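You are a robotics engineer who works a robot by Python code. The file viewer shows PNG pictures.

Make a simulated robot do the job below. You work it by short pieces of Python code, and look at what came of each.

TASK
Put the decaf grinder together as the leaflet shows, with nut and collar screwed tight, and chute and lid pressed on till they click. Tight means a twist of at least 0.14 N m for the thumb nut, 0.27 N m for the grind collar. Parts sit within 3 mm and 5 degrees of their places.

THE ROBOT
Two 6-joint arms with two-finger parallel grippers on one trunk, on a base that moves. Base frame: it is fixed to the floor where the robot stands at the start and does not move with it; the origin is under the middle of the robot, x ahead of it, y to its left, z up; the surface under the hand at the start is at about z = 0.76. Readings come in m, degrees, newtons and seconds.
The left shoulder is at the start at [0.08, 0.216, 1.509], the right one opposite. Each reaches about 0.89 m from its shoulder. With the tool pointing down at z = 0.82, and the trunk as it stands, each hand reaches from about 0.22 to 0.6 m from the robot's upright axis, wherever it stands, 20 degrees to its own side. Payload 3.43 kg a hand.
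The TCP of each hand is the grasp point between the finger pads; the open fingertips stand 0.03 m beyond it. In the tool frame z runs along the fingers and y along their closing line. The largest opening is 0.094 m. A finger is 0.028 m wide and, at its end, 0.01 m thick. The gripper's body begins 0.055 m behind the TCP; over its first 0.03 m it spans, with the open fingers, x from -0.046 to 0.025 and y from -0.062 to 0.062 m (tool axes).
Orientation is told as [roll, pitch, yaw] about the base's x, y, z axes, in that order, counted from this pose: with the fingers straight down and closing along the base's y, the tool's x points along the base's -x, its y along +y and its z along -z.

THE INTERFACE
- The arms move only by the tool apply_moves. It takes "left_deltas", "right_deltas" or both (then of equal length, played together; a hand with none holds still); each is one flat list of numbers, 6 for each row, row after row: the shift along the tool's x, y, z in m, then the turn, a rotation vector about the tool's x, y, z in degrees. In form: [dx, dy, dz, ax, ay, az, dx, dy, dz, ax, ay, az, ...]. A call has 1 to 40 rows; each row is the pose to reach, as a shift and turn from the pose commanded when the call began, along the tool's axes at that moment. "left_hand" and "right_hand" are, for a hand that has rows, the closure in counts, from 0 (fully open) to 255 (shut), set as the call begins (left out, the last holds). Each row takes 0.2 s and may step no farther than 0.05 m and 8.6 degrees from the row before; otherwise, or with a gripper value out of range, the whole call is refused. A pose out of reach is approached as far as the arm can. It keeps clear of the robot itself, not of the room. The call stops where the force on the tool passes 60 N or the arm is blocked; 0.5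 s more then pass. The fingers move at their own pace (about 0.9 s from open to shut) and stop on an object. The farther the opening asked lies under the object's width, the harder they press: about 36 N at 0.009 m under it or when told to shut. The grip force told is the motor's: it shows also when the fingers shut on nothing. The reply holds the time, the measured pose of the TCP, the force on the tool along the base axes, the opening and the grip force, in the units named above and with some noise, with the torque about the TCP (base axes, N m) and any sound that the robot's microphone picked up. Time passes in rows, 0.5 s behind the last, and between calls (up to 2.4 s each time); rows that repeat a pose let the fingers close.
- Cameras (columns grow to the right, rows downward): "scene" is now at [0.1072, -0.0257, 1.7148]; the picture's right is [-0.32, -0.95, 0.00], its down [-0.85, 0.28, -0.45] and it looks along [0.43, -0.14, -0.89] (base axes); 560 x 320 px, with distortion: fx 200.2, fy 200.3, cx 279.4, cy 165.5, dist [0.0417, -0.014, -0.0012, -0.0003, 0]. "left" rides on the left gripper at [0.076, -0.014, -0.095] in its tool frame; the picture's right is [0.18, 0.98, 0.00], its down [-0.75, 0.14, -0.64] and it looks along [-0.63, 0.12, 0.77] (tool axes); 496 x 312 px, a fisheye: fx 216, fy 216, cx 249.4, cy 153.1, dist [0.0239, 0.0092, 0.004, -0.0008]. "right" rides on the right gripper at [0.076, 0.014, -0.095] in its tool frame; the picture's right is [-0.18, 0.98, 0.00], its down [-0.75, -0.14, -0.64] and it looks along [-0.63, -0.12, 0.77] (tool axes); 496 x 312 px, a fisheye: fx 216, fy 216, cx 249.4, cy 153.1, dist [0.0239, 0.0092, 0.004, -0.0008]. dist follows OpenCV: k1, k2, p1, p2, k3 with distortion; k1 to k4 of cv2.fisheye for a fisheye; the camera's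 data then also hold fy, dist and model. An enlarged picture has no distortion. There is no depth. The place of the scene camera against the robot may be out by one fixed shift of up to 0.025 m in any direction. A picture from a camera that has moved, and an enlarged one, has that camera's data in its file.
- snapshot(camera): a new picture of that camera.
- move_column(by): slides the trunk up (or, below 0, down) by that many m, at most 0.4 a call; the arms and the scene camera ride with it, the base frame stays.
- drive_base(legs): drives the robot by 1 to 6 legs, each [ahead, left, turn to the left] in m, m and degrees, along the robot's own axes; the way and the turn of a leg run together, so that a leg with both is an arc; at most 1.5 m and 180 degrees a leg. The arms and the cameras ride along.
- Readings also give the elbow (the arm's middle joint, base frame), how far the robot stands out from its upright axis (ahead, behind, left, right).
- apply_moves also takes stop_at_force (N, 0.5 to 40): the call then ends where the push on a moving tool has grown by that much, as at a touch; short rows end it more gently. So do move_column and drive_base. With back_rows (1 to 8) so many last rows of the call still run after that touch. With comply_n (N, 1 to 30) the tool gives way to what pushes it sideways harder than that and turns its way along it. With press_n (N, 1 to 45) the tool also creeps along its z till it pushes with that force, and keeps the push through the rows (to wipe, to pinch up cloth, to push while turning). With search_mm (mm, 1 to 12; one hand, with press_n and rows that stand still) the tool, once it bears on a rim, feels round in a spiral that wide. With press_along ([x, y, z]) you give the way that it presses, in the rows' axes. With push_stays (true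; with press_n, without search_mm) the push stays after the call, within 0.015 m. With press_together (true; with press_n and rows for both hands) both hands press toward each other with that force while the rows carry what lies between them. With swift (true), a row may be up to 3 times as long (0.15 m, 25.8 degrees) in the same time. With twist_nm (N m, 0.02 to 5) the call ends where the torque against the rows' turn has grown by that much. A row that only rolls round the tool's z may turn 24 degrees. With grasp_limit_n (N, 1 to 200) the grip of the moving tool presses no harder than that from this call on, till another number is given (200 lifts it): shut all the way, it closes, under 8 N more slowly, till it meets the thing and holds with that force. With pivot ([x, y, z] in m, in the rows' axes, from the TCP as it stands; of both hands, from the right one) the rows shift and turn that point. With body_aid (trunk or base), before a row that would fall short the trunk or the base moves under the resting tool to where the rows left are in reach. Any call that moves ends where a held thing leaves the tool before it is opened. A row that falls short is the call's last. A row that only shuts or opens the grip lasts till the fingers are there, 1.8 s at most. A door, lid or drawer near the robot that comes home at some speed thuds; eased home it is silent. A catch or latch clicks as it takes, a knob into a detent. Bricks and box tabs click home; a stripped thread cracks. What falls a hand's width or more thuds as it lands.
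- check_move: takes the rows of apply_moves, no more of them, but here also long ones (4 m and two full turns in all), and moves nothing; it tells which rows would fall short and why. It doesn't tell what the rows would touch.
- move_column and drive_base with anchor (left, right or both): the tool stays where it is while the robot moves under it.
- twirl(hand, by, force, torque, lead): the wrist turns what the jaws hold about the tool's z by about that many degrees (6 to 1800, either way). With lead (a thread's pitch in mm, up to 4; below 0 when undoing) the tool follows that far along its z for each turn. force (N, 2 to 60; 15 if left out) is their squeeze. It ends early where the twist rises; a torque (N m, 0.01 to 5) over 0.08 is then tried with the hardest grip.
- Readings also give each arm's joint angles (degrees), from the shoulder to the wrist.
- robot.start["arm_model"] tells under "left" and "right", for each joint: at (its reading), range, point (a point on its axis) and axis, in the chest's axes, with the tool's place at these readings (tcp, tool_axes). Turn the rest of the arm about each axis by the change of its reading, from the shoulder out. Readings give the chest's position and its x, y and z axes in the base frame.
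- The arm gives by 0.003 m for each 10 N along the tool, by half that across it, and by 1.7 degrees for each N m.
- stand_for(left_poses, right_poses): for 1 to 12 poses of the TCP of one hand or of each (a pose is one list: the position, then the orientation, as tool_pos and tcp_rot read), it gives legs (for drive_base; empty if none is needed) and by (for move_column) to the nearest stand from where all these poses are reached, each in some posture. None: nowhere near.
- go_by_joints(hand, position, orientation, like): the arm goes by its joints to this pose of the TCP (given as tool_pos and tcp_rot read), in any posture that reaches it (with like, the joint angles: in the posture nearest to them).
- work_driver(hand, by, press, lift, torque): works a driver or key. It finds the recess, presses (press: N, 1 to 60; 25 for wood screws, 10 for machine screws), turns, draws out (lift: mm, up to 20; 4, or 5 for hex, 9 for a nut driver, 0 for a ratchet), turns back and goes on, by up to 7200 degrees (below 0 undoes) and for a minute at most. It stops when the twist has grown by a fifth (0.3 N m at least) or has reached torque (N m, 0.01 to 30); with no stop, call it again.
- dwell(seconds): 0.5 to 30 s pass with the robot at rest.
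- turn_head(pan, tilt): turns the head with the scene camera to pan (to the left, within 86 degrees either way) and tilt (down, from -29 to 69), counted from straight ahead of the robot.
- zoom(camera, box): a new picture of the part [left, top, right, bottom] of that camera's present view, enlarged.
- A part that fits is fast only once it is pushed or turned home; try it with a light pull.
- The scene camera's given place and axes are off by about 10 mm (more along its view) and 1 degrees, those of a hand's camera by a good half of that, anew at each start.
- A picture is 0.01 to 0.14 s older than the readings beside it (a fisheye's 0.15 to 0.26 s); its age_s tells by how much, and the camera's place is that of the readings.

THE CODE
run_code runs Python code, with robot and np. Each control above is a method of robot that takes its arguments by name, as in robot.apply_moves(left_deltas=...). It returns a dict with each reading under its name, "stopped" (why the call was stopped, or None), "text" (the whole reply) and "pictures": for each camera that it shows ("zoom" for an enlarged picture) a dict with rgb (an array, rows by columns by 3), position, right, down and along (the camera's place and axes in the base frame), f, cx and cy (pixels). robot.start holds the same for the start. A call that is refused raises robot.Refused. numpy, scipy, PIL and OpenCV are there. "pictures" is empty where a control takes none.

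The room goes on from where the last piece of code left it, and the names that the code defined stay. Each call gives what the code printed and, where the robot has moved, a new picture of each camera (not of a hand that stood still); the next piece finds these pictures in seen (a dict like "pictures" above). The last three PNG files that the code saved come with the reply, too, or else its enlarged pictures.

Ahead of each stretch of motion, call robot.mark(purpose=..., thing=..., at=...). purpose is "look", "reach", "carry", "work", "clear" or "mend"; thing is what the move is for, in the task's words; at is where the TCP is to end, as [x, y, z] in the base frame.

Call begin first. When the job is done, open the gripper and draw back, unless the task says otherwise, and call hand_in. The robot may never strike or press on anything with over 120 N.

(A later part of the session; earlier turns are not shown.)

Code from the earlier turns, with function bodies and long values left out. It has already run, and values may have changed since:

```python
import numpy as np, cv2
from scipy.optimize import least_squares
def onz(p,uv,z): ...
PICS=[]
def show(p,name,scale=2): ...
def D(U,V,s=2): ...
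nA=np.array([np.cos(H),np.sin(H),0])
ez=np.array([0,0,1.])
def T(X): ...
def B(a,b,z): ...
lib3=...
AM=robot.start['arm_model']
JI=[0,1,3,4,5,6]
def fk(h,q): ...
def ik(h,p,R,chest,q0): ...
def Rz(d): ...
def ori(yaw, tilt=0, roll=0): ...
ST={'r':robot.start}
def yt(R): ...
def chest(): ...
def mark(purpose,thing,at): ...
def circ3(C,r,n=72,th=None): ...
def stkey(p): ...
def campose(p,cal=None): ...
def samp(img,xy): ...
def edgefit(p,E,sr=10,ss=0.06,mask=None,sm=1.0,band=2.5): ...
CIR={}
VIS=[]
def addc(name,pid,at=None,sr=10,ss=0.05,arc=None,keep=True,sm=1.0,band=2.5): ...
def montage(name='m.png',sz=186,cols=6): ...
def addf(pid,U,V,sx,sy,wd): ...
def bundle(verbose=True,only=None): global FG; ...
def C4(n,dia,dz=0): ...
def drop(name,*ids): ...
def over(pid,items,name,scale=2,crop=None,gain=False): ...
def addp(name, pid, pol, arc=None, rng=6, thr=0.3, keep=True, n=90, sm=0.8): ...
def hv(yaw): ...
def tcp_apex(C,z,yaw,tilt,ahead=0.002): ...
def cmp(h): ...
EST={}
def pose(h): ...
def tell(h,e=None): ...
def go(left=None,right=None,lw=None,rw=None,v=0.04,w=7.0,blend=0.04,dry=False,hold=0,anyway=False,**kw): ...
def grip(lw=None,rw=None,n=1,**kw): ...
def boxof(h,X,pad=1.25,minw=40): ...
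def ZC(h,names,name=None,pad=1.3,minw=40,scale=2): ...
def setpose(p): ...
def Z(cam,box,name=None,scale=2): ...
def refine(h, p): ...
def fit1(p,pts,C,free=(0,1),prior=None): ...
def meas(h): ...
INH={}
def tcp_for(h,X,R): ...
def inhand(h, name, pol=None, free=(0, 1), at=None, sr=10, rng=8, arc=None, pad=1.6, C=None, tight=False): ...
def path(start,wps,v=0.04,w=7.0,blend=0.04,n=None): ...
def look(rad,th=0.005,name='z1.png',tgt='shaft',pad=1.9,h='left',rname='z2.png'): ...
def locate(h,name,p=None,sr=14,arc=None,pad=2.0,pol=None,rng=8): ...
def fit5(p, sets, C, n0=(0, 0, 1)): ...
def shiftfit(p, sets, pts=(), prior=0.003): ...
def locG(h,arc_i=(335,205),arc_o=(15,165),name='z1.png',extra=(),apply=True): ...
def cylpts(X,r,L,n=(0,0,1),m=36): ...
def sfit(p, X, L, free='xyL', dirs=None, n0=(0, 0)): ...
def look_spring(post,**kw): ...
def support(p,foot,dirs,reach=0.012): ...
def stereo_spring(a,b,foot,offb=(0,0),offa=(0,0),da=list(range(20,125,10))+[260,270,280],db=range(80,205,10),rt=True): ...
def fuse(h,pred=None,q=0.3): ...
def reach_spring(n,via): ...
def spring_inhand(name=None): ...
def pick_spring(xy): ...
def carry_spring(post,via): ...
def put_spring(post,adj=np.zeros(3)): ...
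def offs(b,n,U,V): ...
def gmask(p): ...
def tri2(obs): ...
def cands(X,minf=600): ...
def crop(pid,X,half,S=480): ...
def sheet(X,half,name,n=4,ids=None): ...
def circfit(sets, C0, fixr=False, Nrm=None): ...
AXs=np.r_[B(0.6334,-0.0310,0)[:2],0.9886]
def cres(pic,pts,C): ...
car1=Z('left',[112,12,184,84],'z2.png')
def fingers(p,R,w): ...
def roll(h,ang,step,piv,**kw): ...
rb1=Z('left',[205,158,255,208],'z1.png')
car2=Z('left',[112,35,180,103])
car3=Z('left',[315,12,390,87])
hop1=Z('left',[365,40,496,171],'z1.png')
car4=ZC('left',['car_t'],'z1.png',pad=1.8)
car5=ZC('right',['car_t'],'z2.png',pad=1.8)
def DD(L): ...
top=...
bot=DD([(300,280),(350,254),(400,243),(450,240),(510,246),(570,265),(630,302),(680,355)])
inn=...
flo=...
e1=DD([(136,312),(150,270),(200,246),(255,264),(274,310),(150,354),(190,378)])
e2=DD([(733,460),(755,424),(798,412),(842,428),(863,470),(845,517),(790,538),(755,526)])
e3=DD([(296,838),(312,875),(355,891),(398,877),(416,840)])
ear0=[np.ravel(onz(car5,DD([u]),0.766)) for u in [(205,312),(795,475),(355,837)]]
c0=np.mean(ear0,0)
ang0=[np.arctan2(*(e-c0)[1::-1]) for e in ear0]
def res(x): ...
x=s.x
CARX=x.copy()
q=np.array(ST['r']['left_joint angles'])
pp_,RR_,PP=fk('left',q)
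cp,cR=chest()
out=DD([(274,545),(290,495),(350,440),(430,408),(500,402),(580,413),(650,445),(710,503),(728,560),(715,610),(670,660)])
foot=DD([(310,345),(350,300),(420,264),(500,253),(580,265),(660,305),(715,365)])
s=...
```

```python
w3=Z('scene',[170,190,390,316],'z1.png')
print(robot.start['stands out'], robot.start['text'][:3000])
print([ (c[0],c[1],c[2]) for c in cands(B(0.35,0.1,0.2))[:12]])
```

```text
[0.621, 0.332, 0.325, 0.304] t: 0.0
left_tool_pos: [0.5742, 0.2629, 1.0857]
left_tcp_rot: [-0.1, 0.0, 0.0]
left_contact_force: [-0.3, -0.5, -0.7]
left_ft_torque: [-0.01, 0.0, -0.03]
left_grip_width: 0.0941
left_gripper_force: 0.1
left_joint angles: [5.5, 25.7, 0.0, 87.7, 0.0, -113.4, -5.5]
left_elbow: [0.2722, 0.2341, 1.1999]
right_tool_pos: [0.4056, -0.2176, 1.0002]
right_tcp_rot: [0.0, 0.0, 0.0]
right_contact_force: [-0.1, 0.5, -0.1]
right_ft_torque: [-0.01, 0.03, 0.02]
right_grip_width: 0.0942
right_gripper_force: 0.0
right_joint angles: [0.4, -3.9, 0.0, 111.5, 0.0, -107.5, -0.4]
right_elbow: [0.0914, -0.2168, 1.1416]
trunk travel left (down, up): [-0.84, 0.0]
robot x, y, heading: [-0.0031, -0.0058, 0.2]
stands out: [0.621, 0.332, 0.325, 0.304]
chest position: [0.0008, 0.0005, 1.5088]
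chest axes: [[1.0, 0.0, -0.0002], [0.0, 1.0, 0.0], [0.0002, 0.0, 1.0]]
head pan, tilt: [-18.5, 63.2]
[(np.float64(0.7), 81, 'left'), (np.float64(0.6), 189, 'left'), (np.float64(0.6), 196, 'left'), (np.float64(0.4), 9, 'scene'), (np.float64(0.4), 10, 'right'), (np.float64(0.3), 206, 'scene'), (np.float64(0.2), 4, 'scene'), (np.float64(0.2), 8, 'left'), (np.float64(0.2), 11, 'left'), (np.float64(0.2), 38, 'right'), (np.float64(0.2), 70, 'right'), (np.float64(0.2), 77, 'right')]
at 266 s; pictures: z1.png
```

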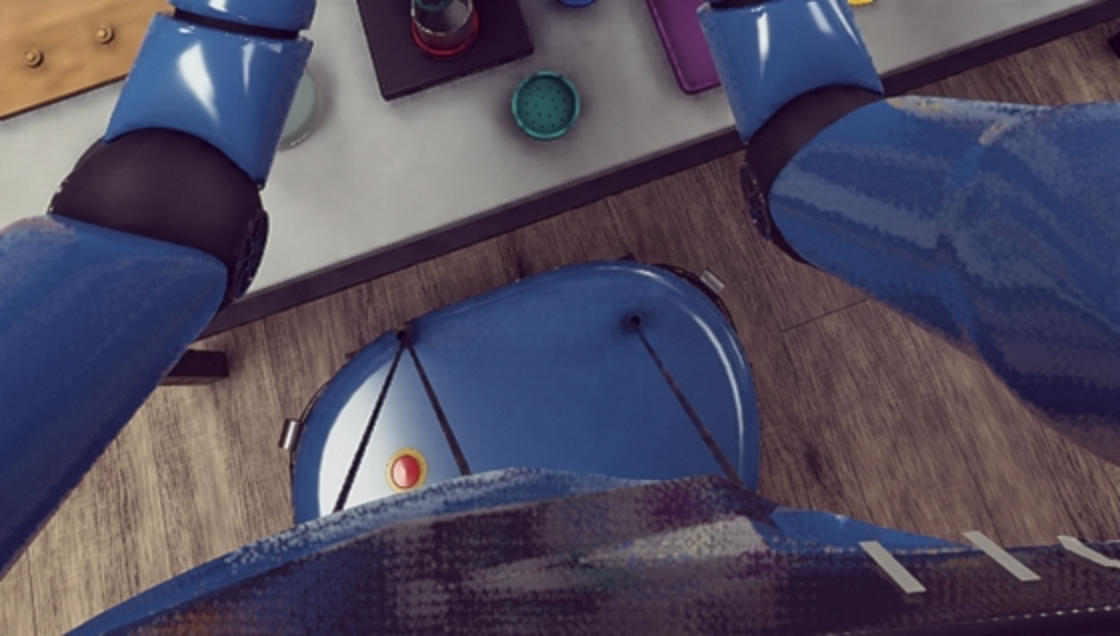

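```python
ol=[(293,520),(292,460),(280,440),(290,418),(325,385),(360,350),(405,325),(470,298),(520,280),(580,262),(640,260),(690,272),(712,270),(725,288),(745,335),(760,400),(757,480)]
setpose(w3)
for z in (0.12,0.25):
    P_=np.array([T(np.ravel(onz(w3,DD([u]),z))) for u in ol])[:,:2]-[0.122,0.009]
    print(z,P_.round(3).tolist())
    print([ (hd, round(float((P_@np.array([np.cos(np.radians(-hd)),np.sin(np.radians(-hd))])).max()),3)) for hd in (0,-15,-25,-35,-45,-60,25,35)])
show(PICS[9],'z1.png',2); show(PICS[10],'z2.png',2)
```

```text
0.12 [[0.073, 0.316], [0.139, 0.304], [0.166, 0.314], [0.188, 0.296], [0.212, 0.244], [0.239, 0.189], [0.25, 0.124], [0.255, 0.029], [0.256, -0.044], [0.252, -0.131], [0.228, -0.213], [0.191, -0.274], [0.184, -0.305], [0.156, -0.313], [0.092, -0.316], [0.012, -0.304], [-0.072, -0.264]]
[(0, 0.256), (-15, 0.279), (-25, 0.296), (-35, 0.324), (-45, 0.342), (-60, 0.355), (25, 0.297), (35, 0.325)]
0.25 [[0.077, 0.287], [0.138, 0.275], [0.163, 0.285], [0.182, 0.268], [0.204, 0.22], [0.229, 0.17], [0.239, 0.11], [0.244, 0.024], [0.245, -0.043], [0.241, -0.123], [0.219, -0.198], [0.185, -0.254], [0.179, -0.282], [0.154, -0.29], [0.095, -0.293], [0.021, -0.282], [-0.056, -0.245]]
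[(0, 0.245), (-15, 0.265), (-25, 0.279), (-35, 0.303), (-45, 0.319), (-60, 0.328), (25, 0.282), (35, 0.308)]
at 266 s; pictures: z1.png, z2.png
```

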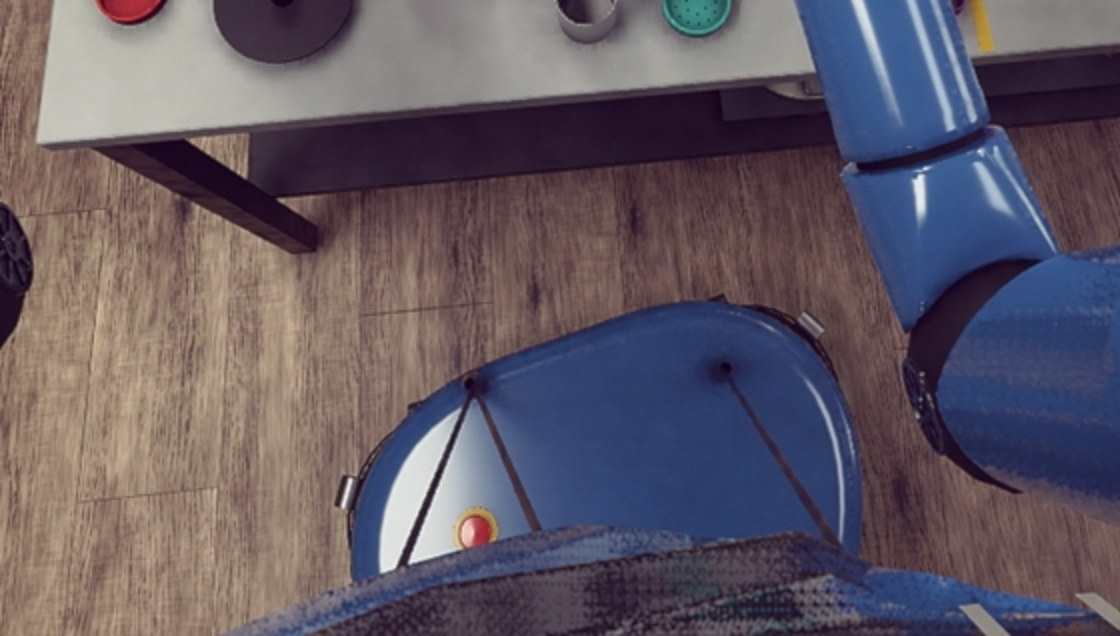

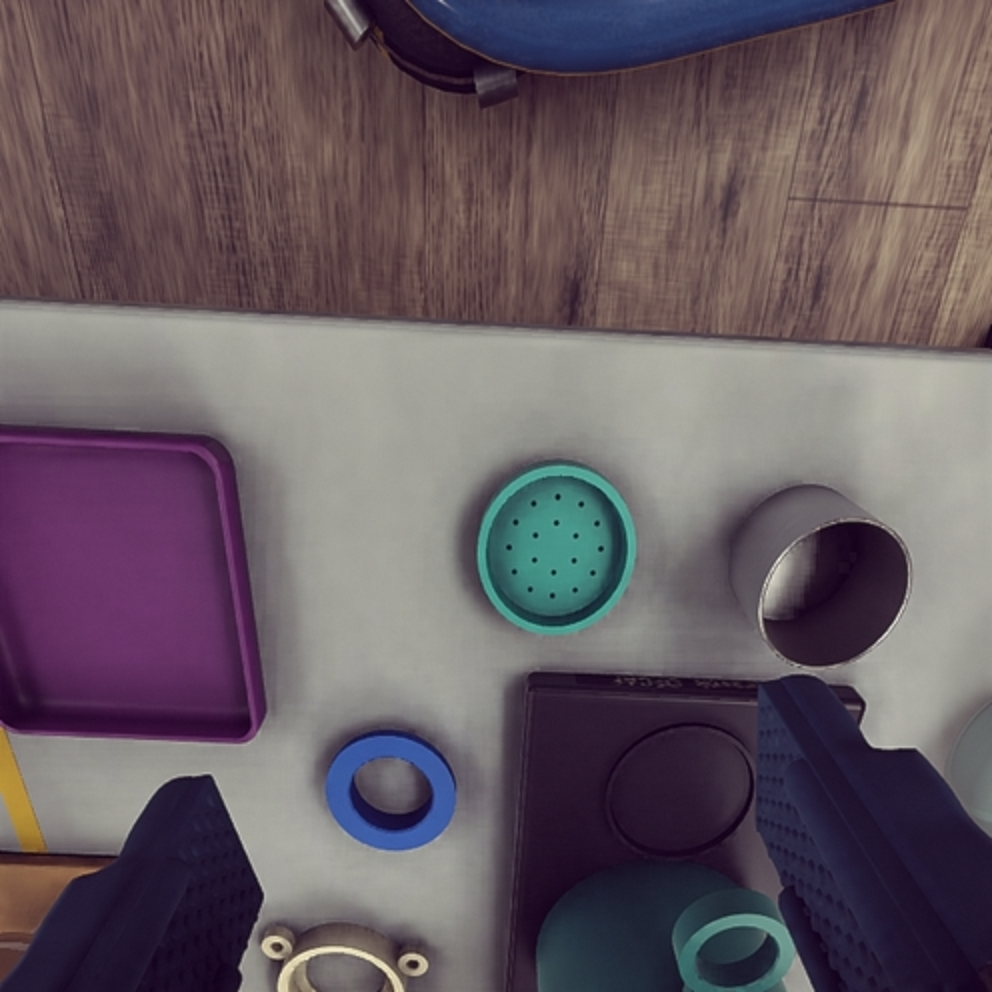

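```python
qR=np.array(ST['r']['right_joint angles']); car=np.r_[CARX[:2],0.76]
for tl in (0,6,10,15):
    out=[]
    for X,yw in ((car,-6.2),(np.r_[AXs[:2],0.999],0.5),(np.r_[AXs[:2],0.9485],0.5)):
        R=ori(yw,tl,0); tip=X+0.0045*hv(yw)+(0.006+0.014*np.sin(np.radians(tl))*0)*ez; p=tip-0.03*R[:,2]
        q,e=ik('right',p,R,chest(),qR); out.append((q[JI].round().tolist(),round(e,1)))
    print(tl,out)
print(hv(0),nA)
```

```text
0 [([-2.0, 25.0, 46.0, -0.0, -71.0, 8.0], np.float64(0.0)), ([-22.0, 21.0, 96.0, -0.0, -115.0, 21.0], np.float64(7.9)), ([-22.0, 20.0, 90.0, -0.0, -109.0, 21.0], np.float64(0.0))]
6 [([-2.0, 20.0, 55.0, -1.0, -69.0, 9.0], np.float64(0.0)), ([-23.0, 18.0, 100.0, -3.0, -113.0, 21.0], np.float64(0.0)), ([-23.0, 16.0, 95.0, -2.0, -105.0, 22.0], np.float64(0.0))]
10 [([-3.0, 16.0, 59.0, -2.0, -66.0, 10.0], np.float64(0.0)), ([-24.0, 16.0, 103.0, -4.0, -110.0, 22.0], np.float64(0.0)), ([-24.0, 14.0, 98.0, -4.0, -102.0, 22.0], np.float64(0.0))]
15 [([-3.0, 13.0, 63.0, -3.0, -61.0, 10.0], np.float64(0.0)), ([-25.0, 13.0, 107.0, -6.0, -106.0, 22.0], np.float64(0.0)), ([-25.0, 11.0, 101.0, -6.0, -98.0, 23.0], np.float64(0.0))]
[ 0.9736 -0.2284  0.    ] [ 0.9736 -0.2284  0.    ]
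at 266 s; pictures: none, as the robot has not moved
```

```python
pL,RL_=EST['left']; yw=np.degrees(CARX[6])+13.2+120; print(yw)
Rg=ori(yw,8,0)
def car_tcp(X,yw,R): return np.array(X)+0.005*hv(yw)+0.007*ez-0.03*R[:,2]
gC=car_tcp(car,yw,Rg); hov=gC+0.04*ez
parkL=(B(0.60,0.15,0.99),ori(-20,0,0))
mark('reach','burr carrier',hov)
r=go(left=[(pL+0.033*hv(7.6)+0.014*ez,RL_,0.008),(B(0.655,0.08,1.02),ori(-8,0,0),0.04),parkL],right=[(hov+0.05*ez,Rg,0.04),(hov,Rg)],rw=0.08,hold=2)
CIR['car_t']=np.r_[CARX[:4]]
car6=ZC('right',['car_t'],'z1.png',pad=1.7)
b=ZC('left',['rim_o'],'z2.png',pad=1.3)
```

```text
-6.2381041482695
t 268.3 stopped None | left joints allow a turn about the tool's z of: [160.0, -180.0] ; right joints allow a turn about the tool's z of: [160.0, -180.0]
left T [0.5998 0.1498 0.9901] ytr [-19.9    0.06  -0.01] dev [-0.8 -0.6  0.3] F [ 0.4  0.2 -0.4] M [-0.    0.01 -0.03] w 0.0375 g 0.2 q [ -11   10  104    0 -114   -9]
right T [ 0.6756 -0.1878  0.8366] ytr [-6.18  7.95 -0.09] dev [-0.6 -0.7 -0.4] F [-0.2 -0.8  0. ] M [ 0.01 -0.01  0.  ] w 0.0799 g 0.0 q [ -3  15  69  -1 -76   9]
pic 207 right [177.  18. 319. 160.] f 636.9
pic 208 left [ 30. 112. 138. 220.] f 494.5
at 268 s; pictures: scene, right, left, z1.png, z2.png
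```

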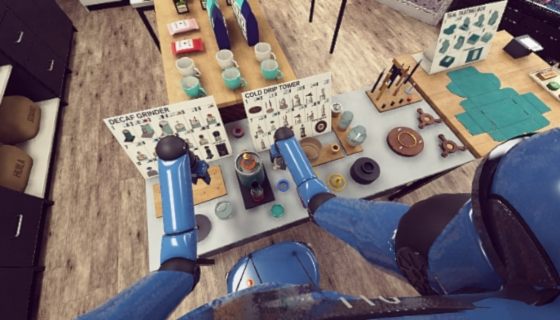

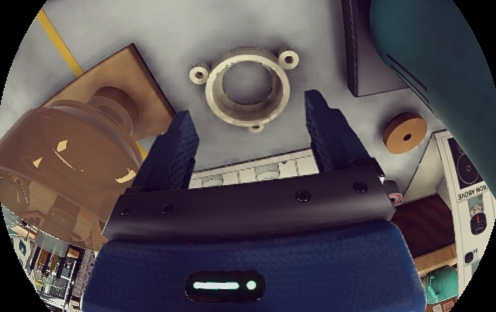

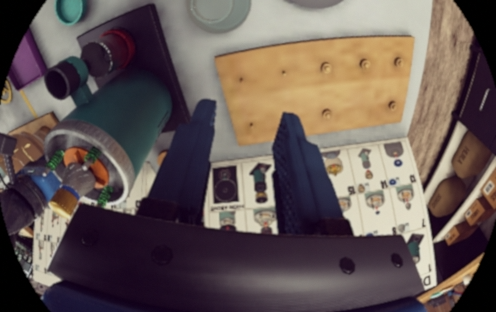

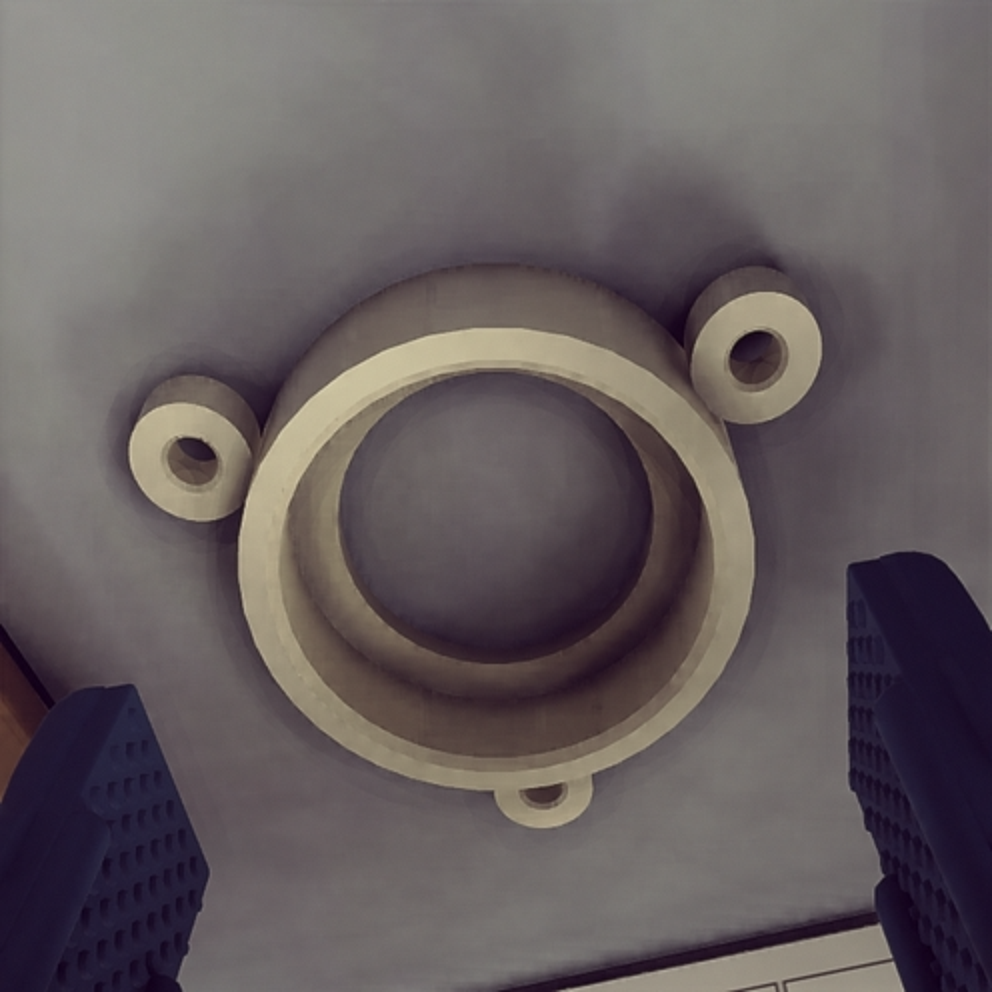

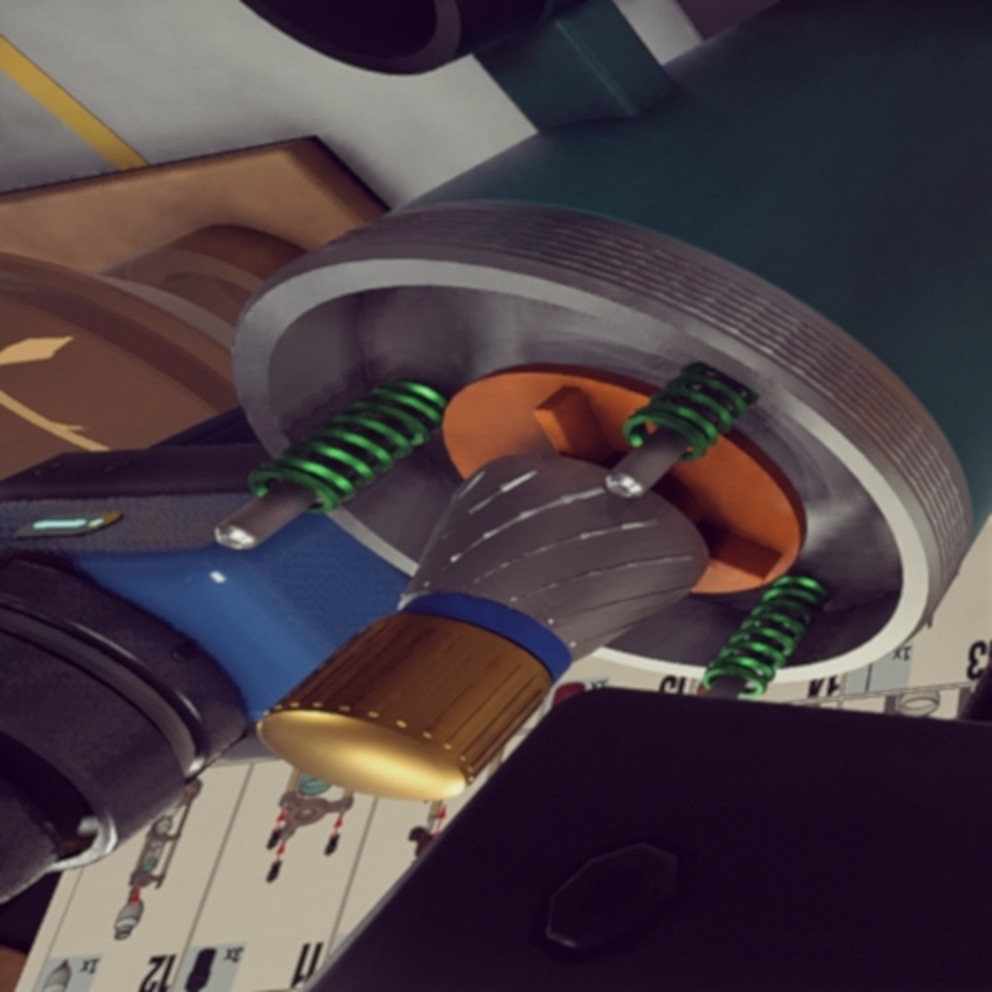

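```python
CM=dict(zt=0.0196,rt=0.0337,ze=0.0118,re=0.0079,Re=0.0412)
def carcirc(X,ph,Rt=np.eye(3)):
    L=[np.r_[X+Rt@[0,0,CM['zt']],CM['rt']]]
    for k in range(3):
        an_=ph+k*2*np.pi/3; L.append(np.r_[X+Rt@[CM['Re']*np.cos(an_),CM['Re']*np.sin(an_),CM['ze']],CM['re']])
    return L
def carfit(pic,X,ph,arcs=None,rngs=(10,4),name='z1.png',shape=False):
    X=np.array(X,float)
    for rng in rngs:
        L=carcirc(X,ph); P_=[]
        for k,C_ in enumerate(L):
            CIR['tmp']=C_; VIS.clear()
            if k==0: arc=None if arcs is None else arcs[0]
            else:
                an_=np.degrees(ph)+120*(k-1); arc=((an_-110)%360,(an_+110)%360) if arcs is None or arcs[k] is None else arcs[k]
            try: P_.append(np.array(addp('tmp',pic['id'],-1,arc,rng=rng,keep=False)) if arc!='no' else np.zeros((0,2)))
            except Exception as e: P_.append(np.zeros((0,2)))
        def res(x):
            if shape: CM['zt'],CM['rt'],CM['ze'],CM['re']=x[4:8]
            return np.concatenate([cres(pic,pt,C_) for pt,C_ in zip(P_,carcirc(x[:3],x[3])) if len(pt)]+([[(x[4]-0.0196)/0.0003]] if shape else []))
        s=least_squares(res,np.r_[X,ph,[CM[k] for k in('zt','rt','ze','re')] if shape else []],x_scale=[1e-3]*3+[0.02]+[1e-3]*4*shape,loss='cauchy',f_scale=0.6); res(s.x); X=s.x[:3]; ph=s.x[3]
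    print('carrier',T(X),'ear dir',round(np.degrees(ph)+13.2,2),'n',[len(p_) for p_ in P_],'med',np.median(np.abs(s.fun)).round(2))
    VIS.clear()
    if name: over(pic['id'],[circ3(C_,C_[3]) for C_ in carcirc(X,ph)],name)
    return X,ph
X,ph=carfit(car6,car,np.radians(yw-13.2),shape=True); print(CM)
hop2=Z('right',[0,30,200,260],'z2.png')
gap2=Z('right',[340,90,496,270],'z3.png')
```

```text
carrier [ 0.6758 -0.1873  0.7623] ear dir -6.43 n [85, 41, 54, 54] med 0.03
{'zt': np.float64(0.0196), 'rt': np.float64(0.03363680531235466), 'ze': np.float64(0.011594141609061867), 're': np.float64(0.007856906335193778), 'Re': 0.0412}
at 268 s; pictures: z1.png, z2.png, z3.png
```

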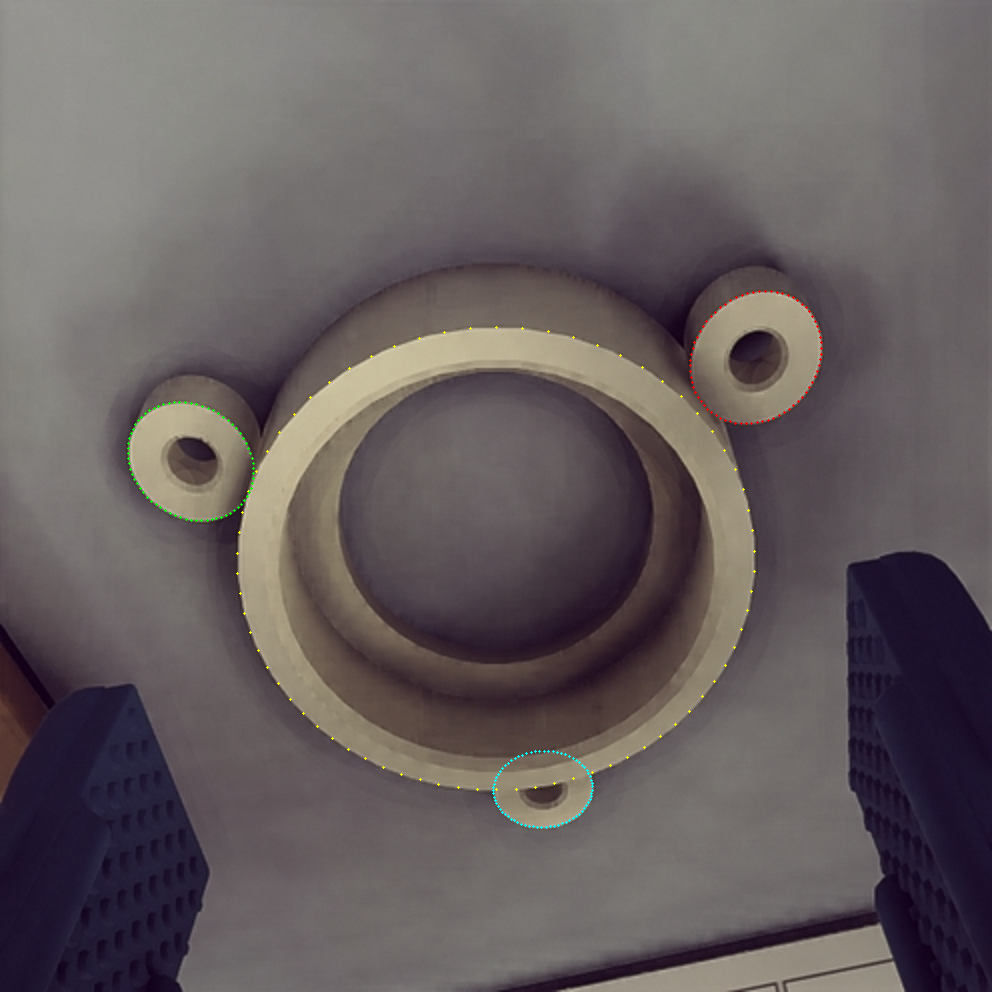

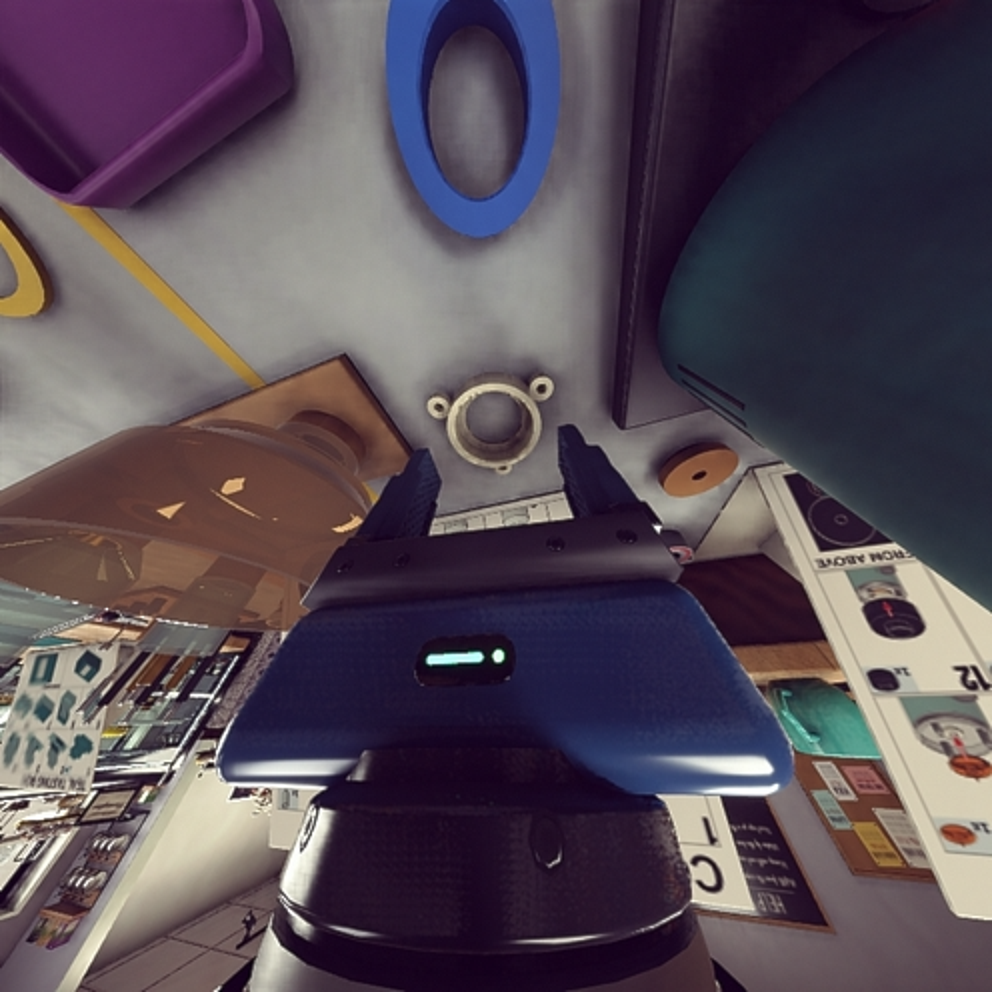

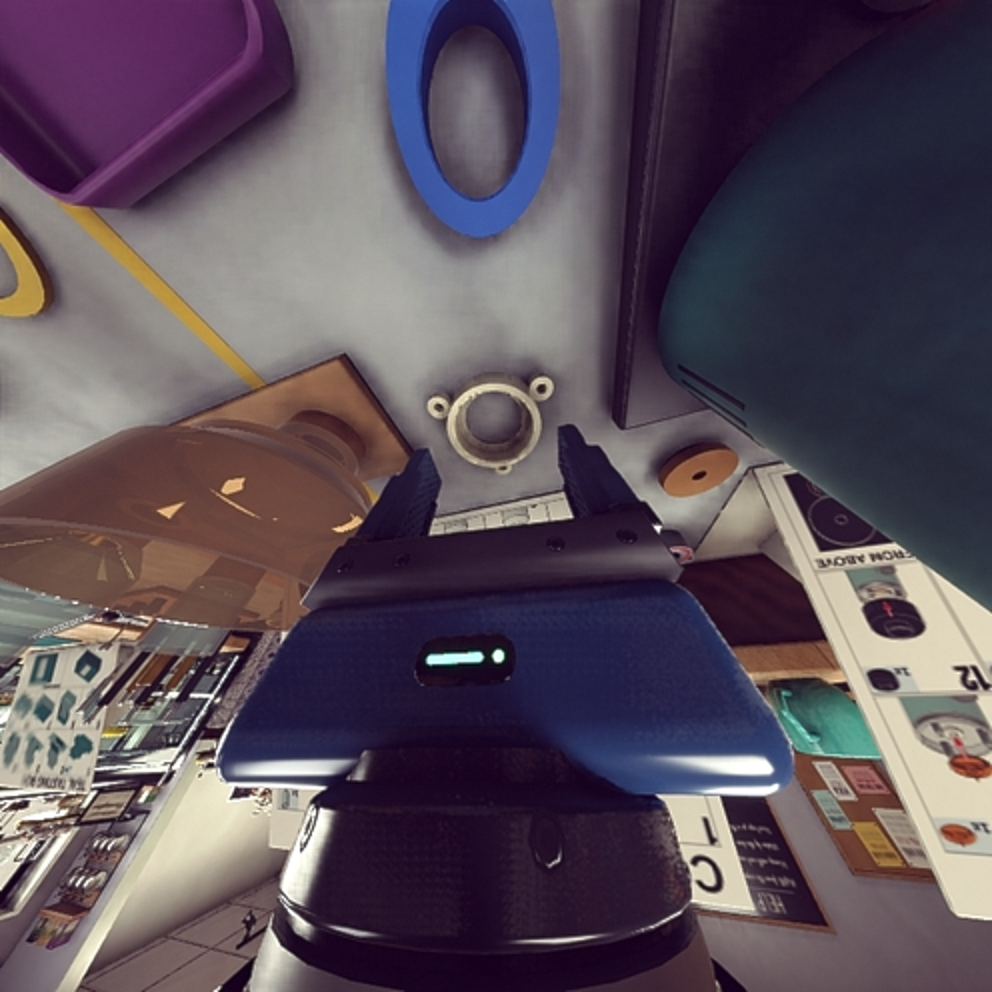

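```python
Xc,phc=X.copy(),ph
hp=B(0.64,-0.32,0.88)
print([ (c[0],c[1],c[2],c[3]) for c in cands(hp)[:10]])
sheet(hp-0.04*ez,0.095,'z1.png',ids=[65,70,198,hop2['id']])
hs=Z('scene',[285,120,345,180],'z2.png')
```

```text
[(np.float64(1.7), 65, 'scene', array([221., 142.])), (np.float64(1.1), 70, 'right', array([320., 368.])), (np.float64(1.0), 20, 'scene', array([414.,  70.])), (np.float64(0.9), 35, 'scene', array([ 97., 118.])), (np.float64(0.8), 32, 'scene', array([468.,  24.])), (np.float64(0.8), 205, 'scene', array([515., 246.])), (np.float64(0.7), 34, 'right', array([392., 466.])), (np.float64(0.7), 209, 'right', array([ 92., 281.])), (np.float64(0.7), 210, 'right', array([ 92., 281.])), (np.float64(0.6), 50, 'left', array([417., 313.]))]
at 268 s; pictures: z1.png, z2.png
```

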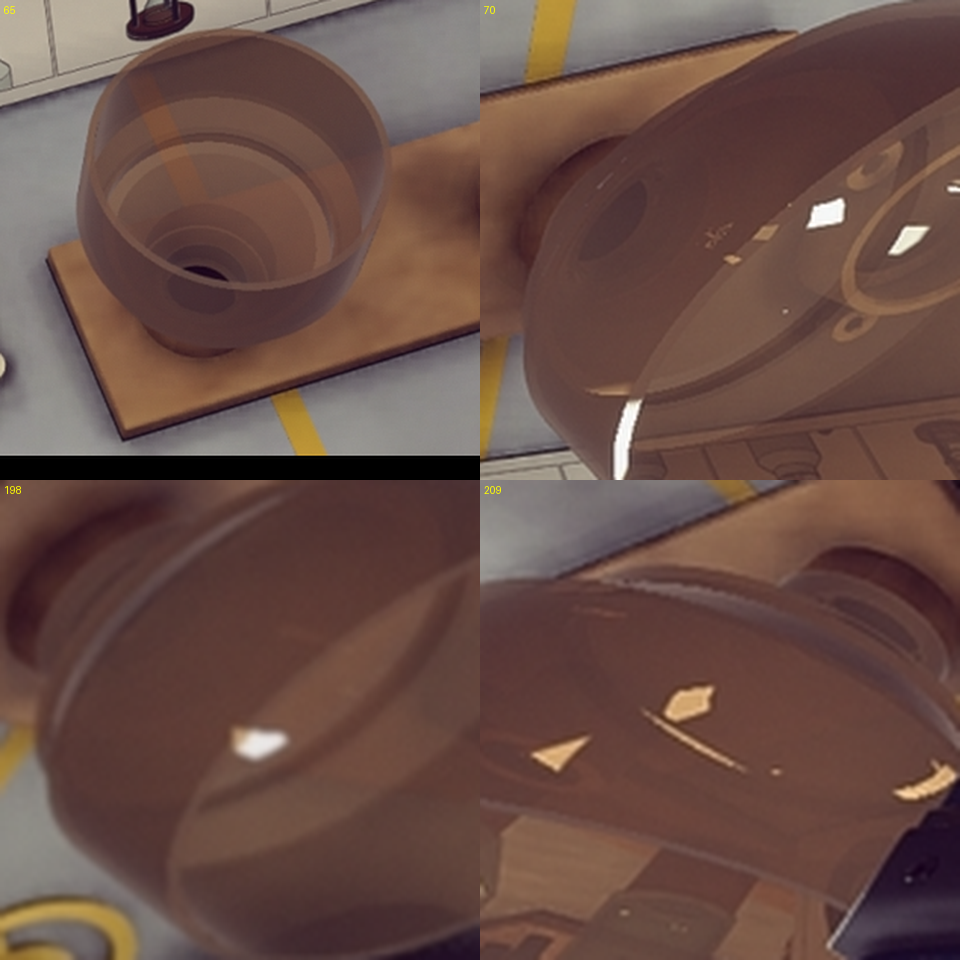

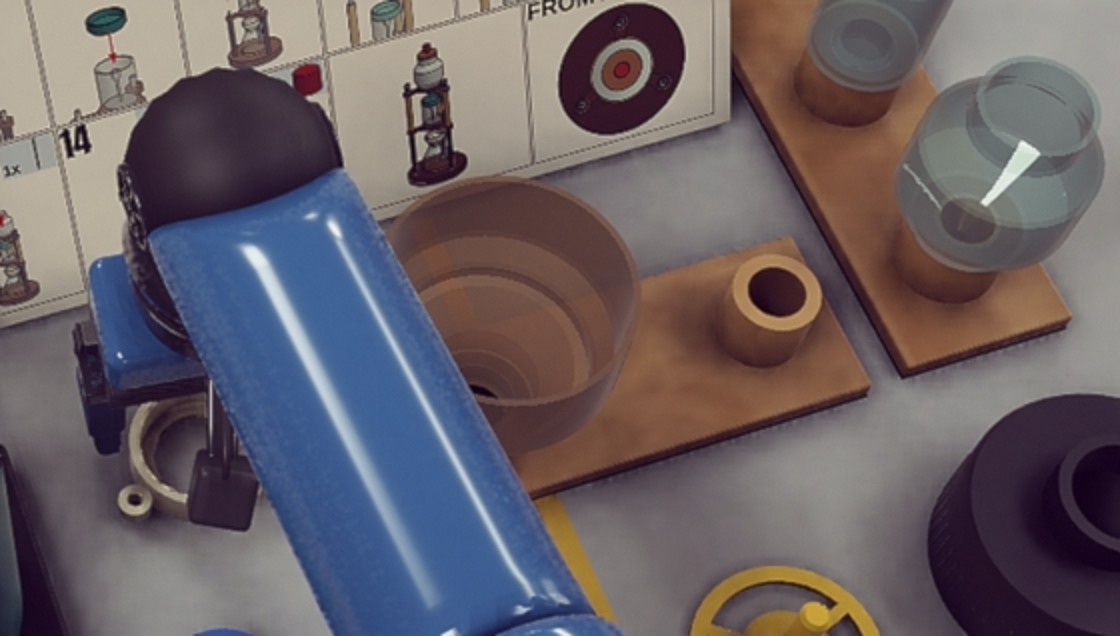

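```python
h1=DD([(478,880),(490,845),(530,800),(590,760),(660,733),(720,730),(752,755),(757,780),(735,820),(680,868),(610,908),(540,927),(495,915)])
h2=DD([(395,218),(440,188),(500,177),(560,187),(610,220),(637,270),(640,300),(620,350),(570,392),(510,406),(480,404)])
h3=DD([(10,521),(100,527),(200,548),(290,575),(10,607),(100,620),(200,630),(280,630)])
print(hs['rgb'].shape,hop1['rgb'].shape)
s=least_squares(lambda x:np.r_[cres(hop1,h1,x),cres(hs,h2,x),cres(hop2,h3,x)],np.r_[hp,0.058],x_scale=1e-3,loss='soft_l1'); print(T(s.x[:3]),s.x[3],np.std(s.fun)); CIR['hop_t']=s.x.copy()
over(hop1['id'],[circ3(s.x,s.x[3])],'z1.png'); over(hop2['id'],[circ3(s.x,s.x[3])],'z2.png'); over(hs['id'],[circ3(s.x,s.x[3])],'z3.png')
Rg=ori(np.degrees(phc)+13.2,8,0); gC=car_tcp(Xc,np.degrees(phc)+13.2,Rg); print(T(gC), 'hopper centre in tool at grasp',Rg.T@(s.x[:3]-gC))
```

```text
(318, 560, 3) (496, 496, 3)
[ 0.651  -0.3147  0.8925] 0.056880532214321836 2.632681327608296
[ 0.6766 -0.1874  0.799 ] hopper centre in tool at grasp [-0.0019 -0.1294 -0.0941]
at 268 s; pictures: z1.png, z2.png, z3.png
```

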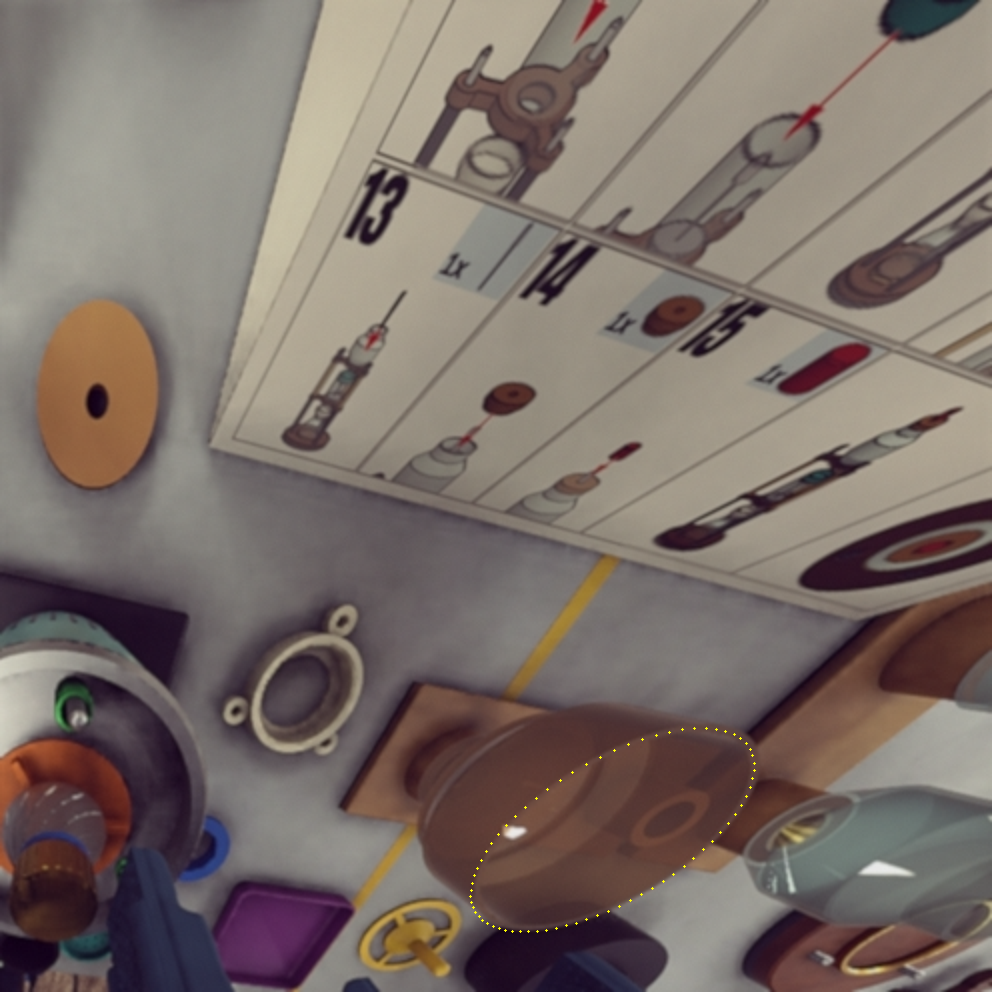

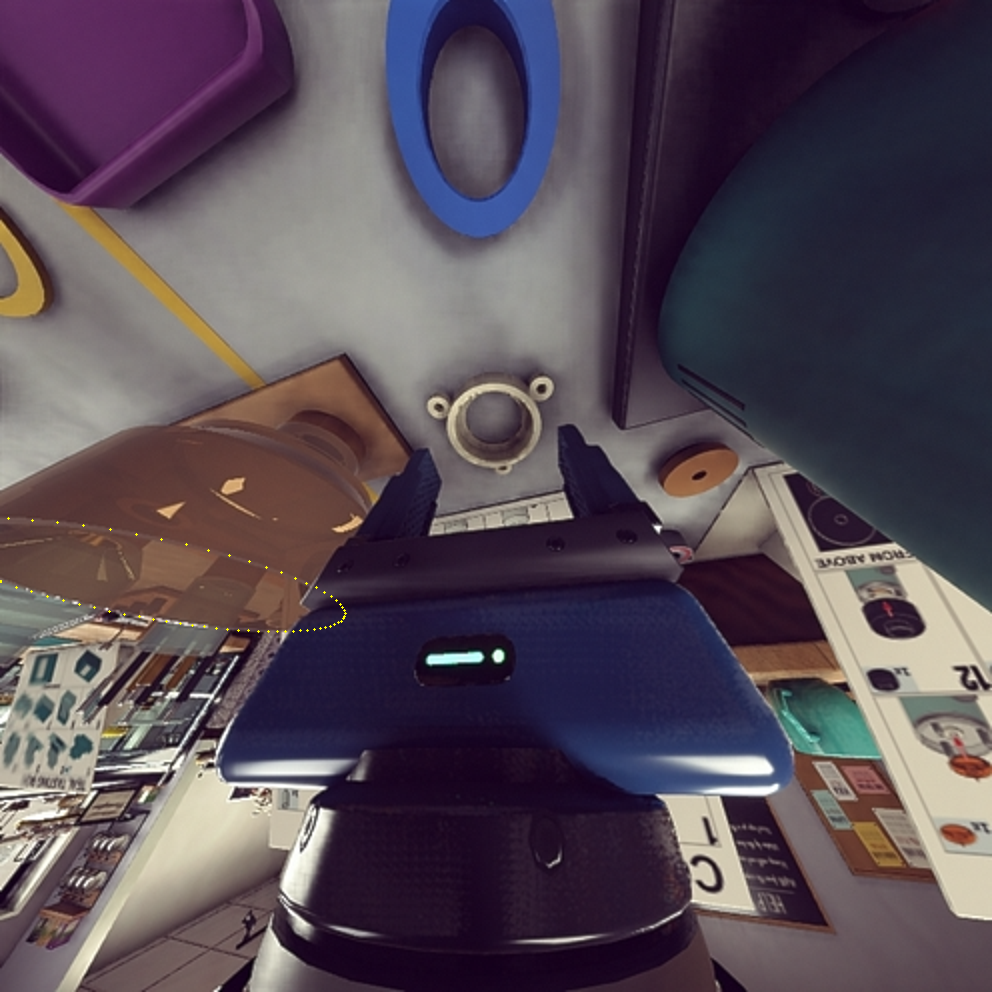

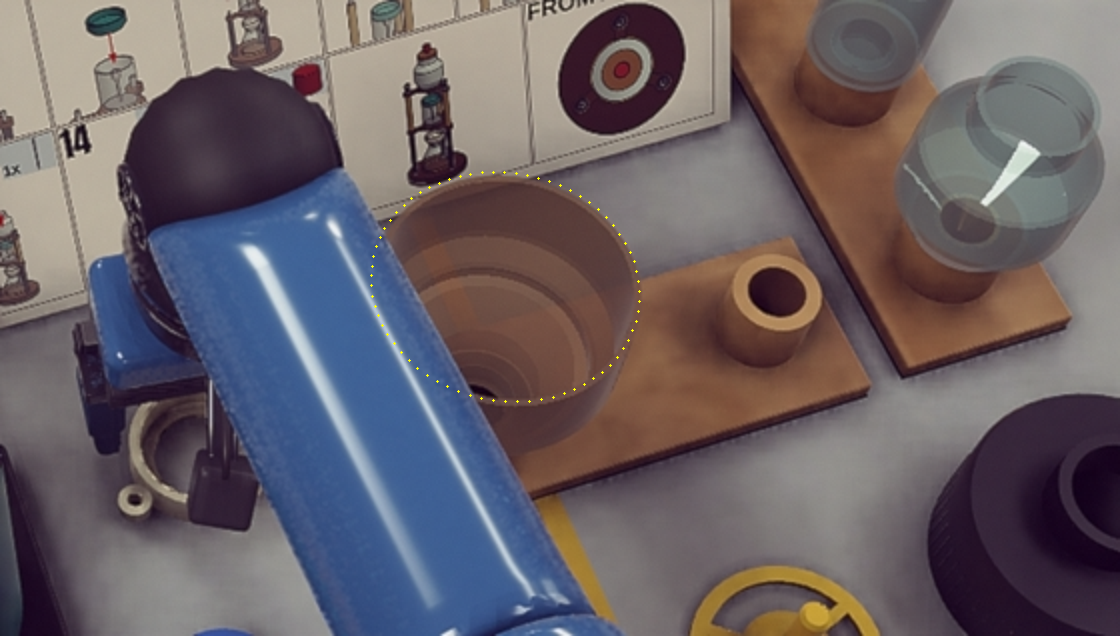

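```python
mark('reach','burr carrier',gC)
r=go(right=[(gC+0.02*ez,Rg,0.005),(gC,Rg)],v=0.015)
grip(rw=0.0,n=2,grasp_limit_n=18)
CIR['car_t']=np.r_[Xc+CM['zt']*ez,CM['rt']]
a=ZC('right',['car_t'],pad=1.55)
X,ph=carfit(a,Xc,phc); p,R=EST['right']; print(R.T@(X-p))
```

```text
t 269.6 stopped None | right joints allow a turn about the tool's z of: [160.0, -180.0]
right T [ 0.6765 -0.1875  0.799 ] ytr [-6.53  7.98 -0.08] dev [-0.3 -1.7 -0.2] F [ 0.2  0.1 -0.2] M [-0.03 -0.02 -0.02] w 0.0799 g 0.0 q [ -3  18  58  -2 -68  10]
t 271.2 stopped None | right joints allow a turn about the tool's z of: [160.0, -180.0]
right T [ 0.6765 -0.1876  0.799 ] ytr [-6.58  7.94 -0.14] dev [-0.6 -1.1 -0.3] F [-0.1 -0.2 -0.1] M [ 0.04  0.04 -0.01] w 0.0656 g 16.3 q [ -3  18  58  -2 -68  10]
pic 212 right [171.  40. 327. 196.] f 600.0
carrier [ 0.6744 -0.1871  0.7617] ear dir -6.3 n [78, 36, 51, 54] med 0.02
[0.0072 0.0003 0.0366]
at 271 s; pictures: scene, right, z1.png
```

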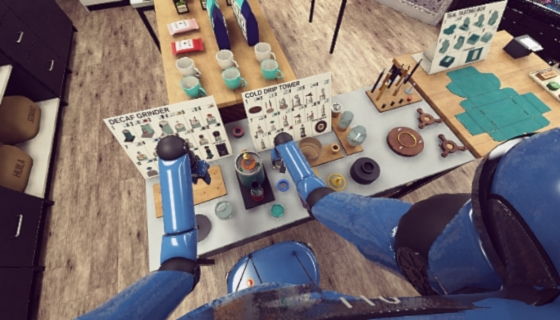

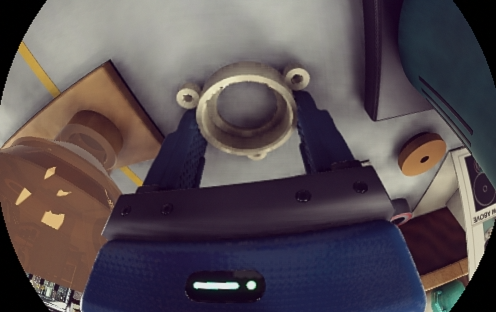

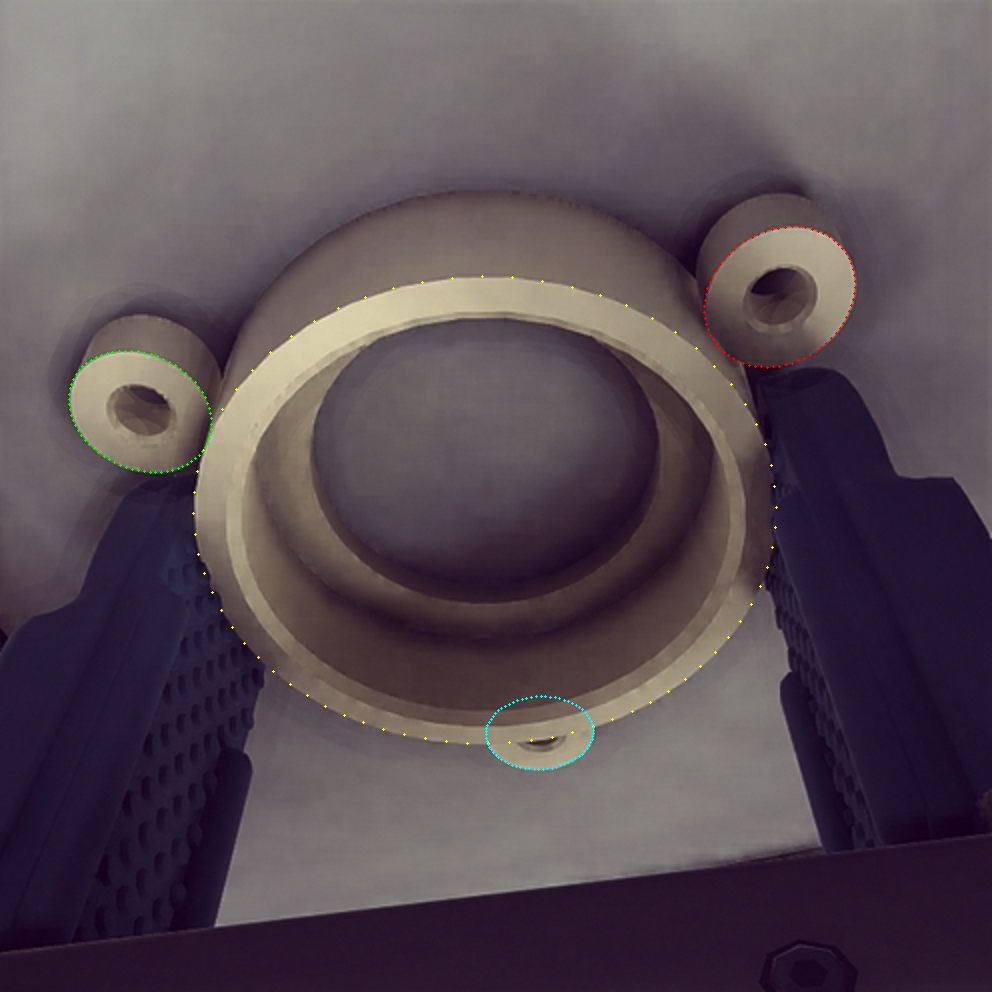

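```python
p,R=EST['right']; INH['right']=R.T@(X-p); ywn=yt(R)[0]+(0.5-(np.degrees(ph)+13.2)); Rp=Rz(ywn-yt(R)[0])@R; print(yt(Rp))
ph_in=ph-np.radians(yt(R)[0])
f_=lambda a_,b_,z_,R_: (tcp_for('right',B(a_,b_,z_),R_),R_)
end=tcp_for('right',np.r_[AXs[:2],0.9645],Rp)
mark('carry','burr carrier',end)
r=go(right=[f_(0.674,-0.184,0.93,R)+(0.05,),f_(0.655,-0.135,1.001,Rp)+(0.035,),f_(0.6334,-0.031,1.001,Rp)+(0.008,),(end,Rp)],hold=2)
g=ZC('right',['rim_o'],'z1.png',pad=1.15)
b=ZC('left',['rim_o'],'z2.png',pad=1.2)
```

```text
[ 0.2241  7.9355 -0.1388]
t 274.3 stopped None | right joints allow a turn about the tool's z of: [150.0, -190.0]
right T [ 0.6356 -0.0314  1.0024] ytr [ 0.25  7.91 -0.1 ] dev [ 0.3 -0.5  1.7] F [-0.1 -0.1 -1.2] M [ 0.02  0.01 -0.02] w 0.0656 g 16.0 q [ -23   16   98   -3 -107   22]
pic 213 right [171.   4. 321. 154.] f 579.0
pic 214 left [ 34. 116. 134. 216.] f 541.5
at 274 s; pictures: scene, right, z1.png, z2.png
```

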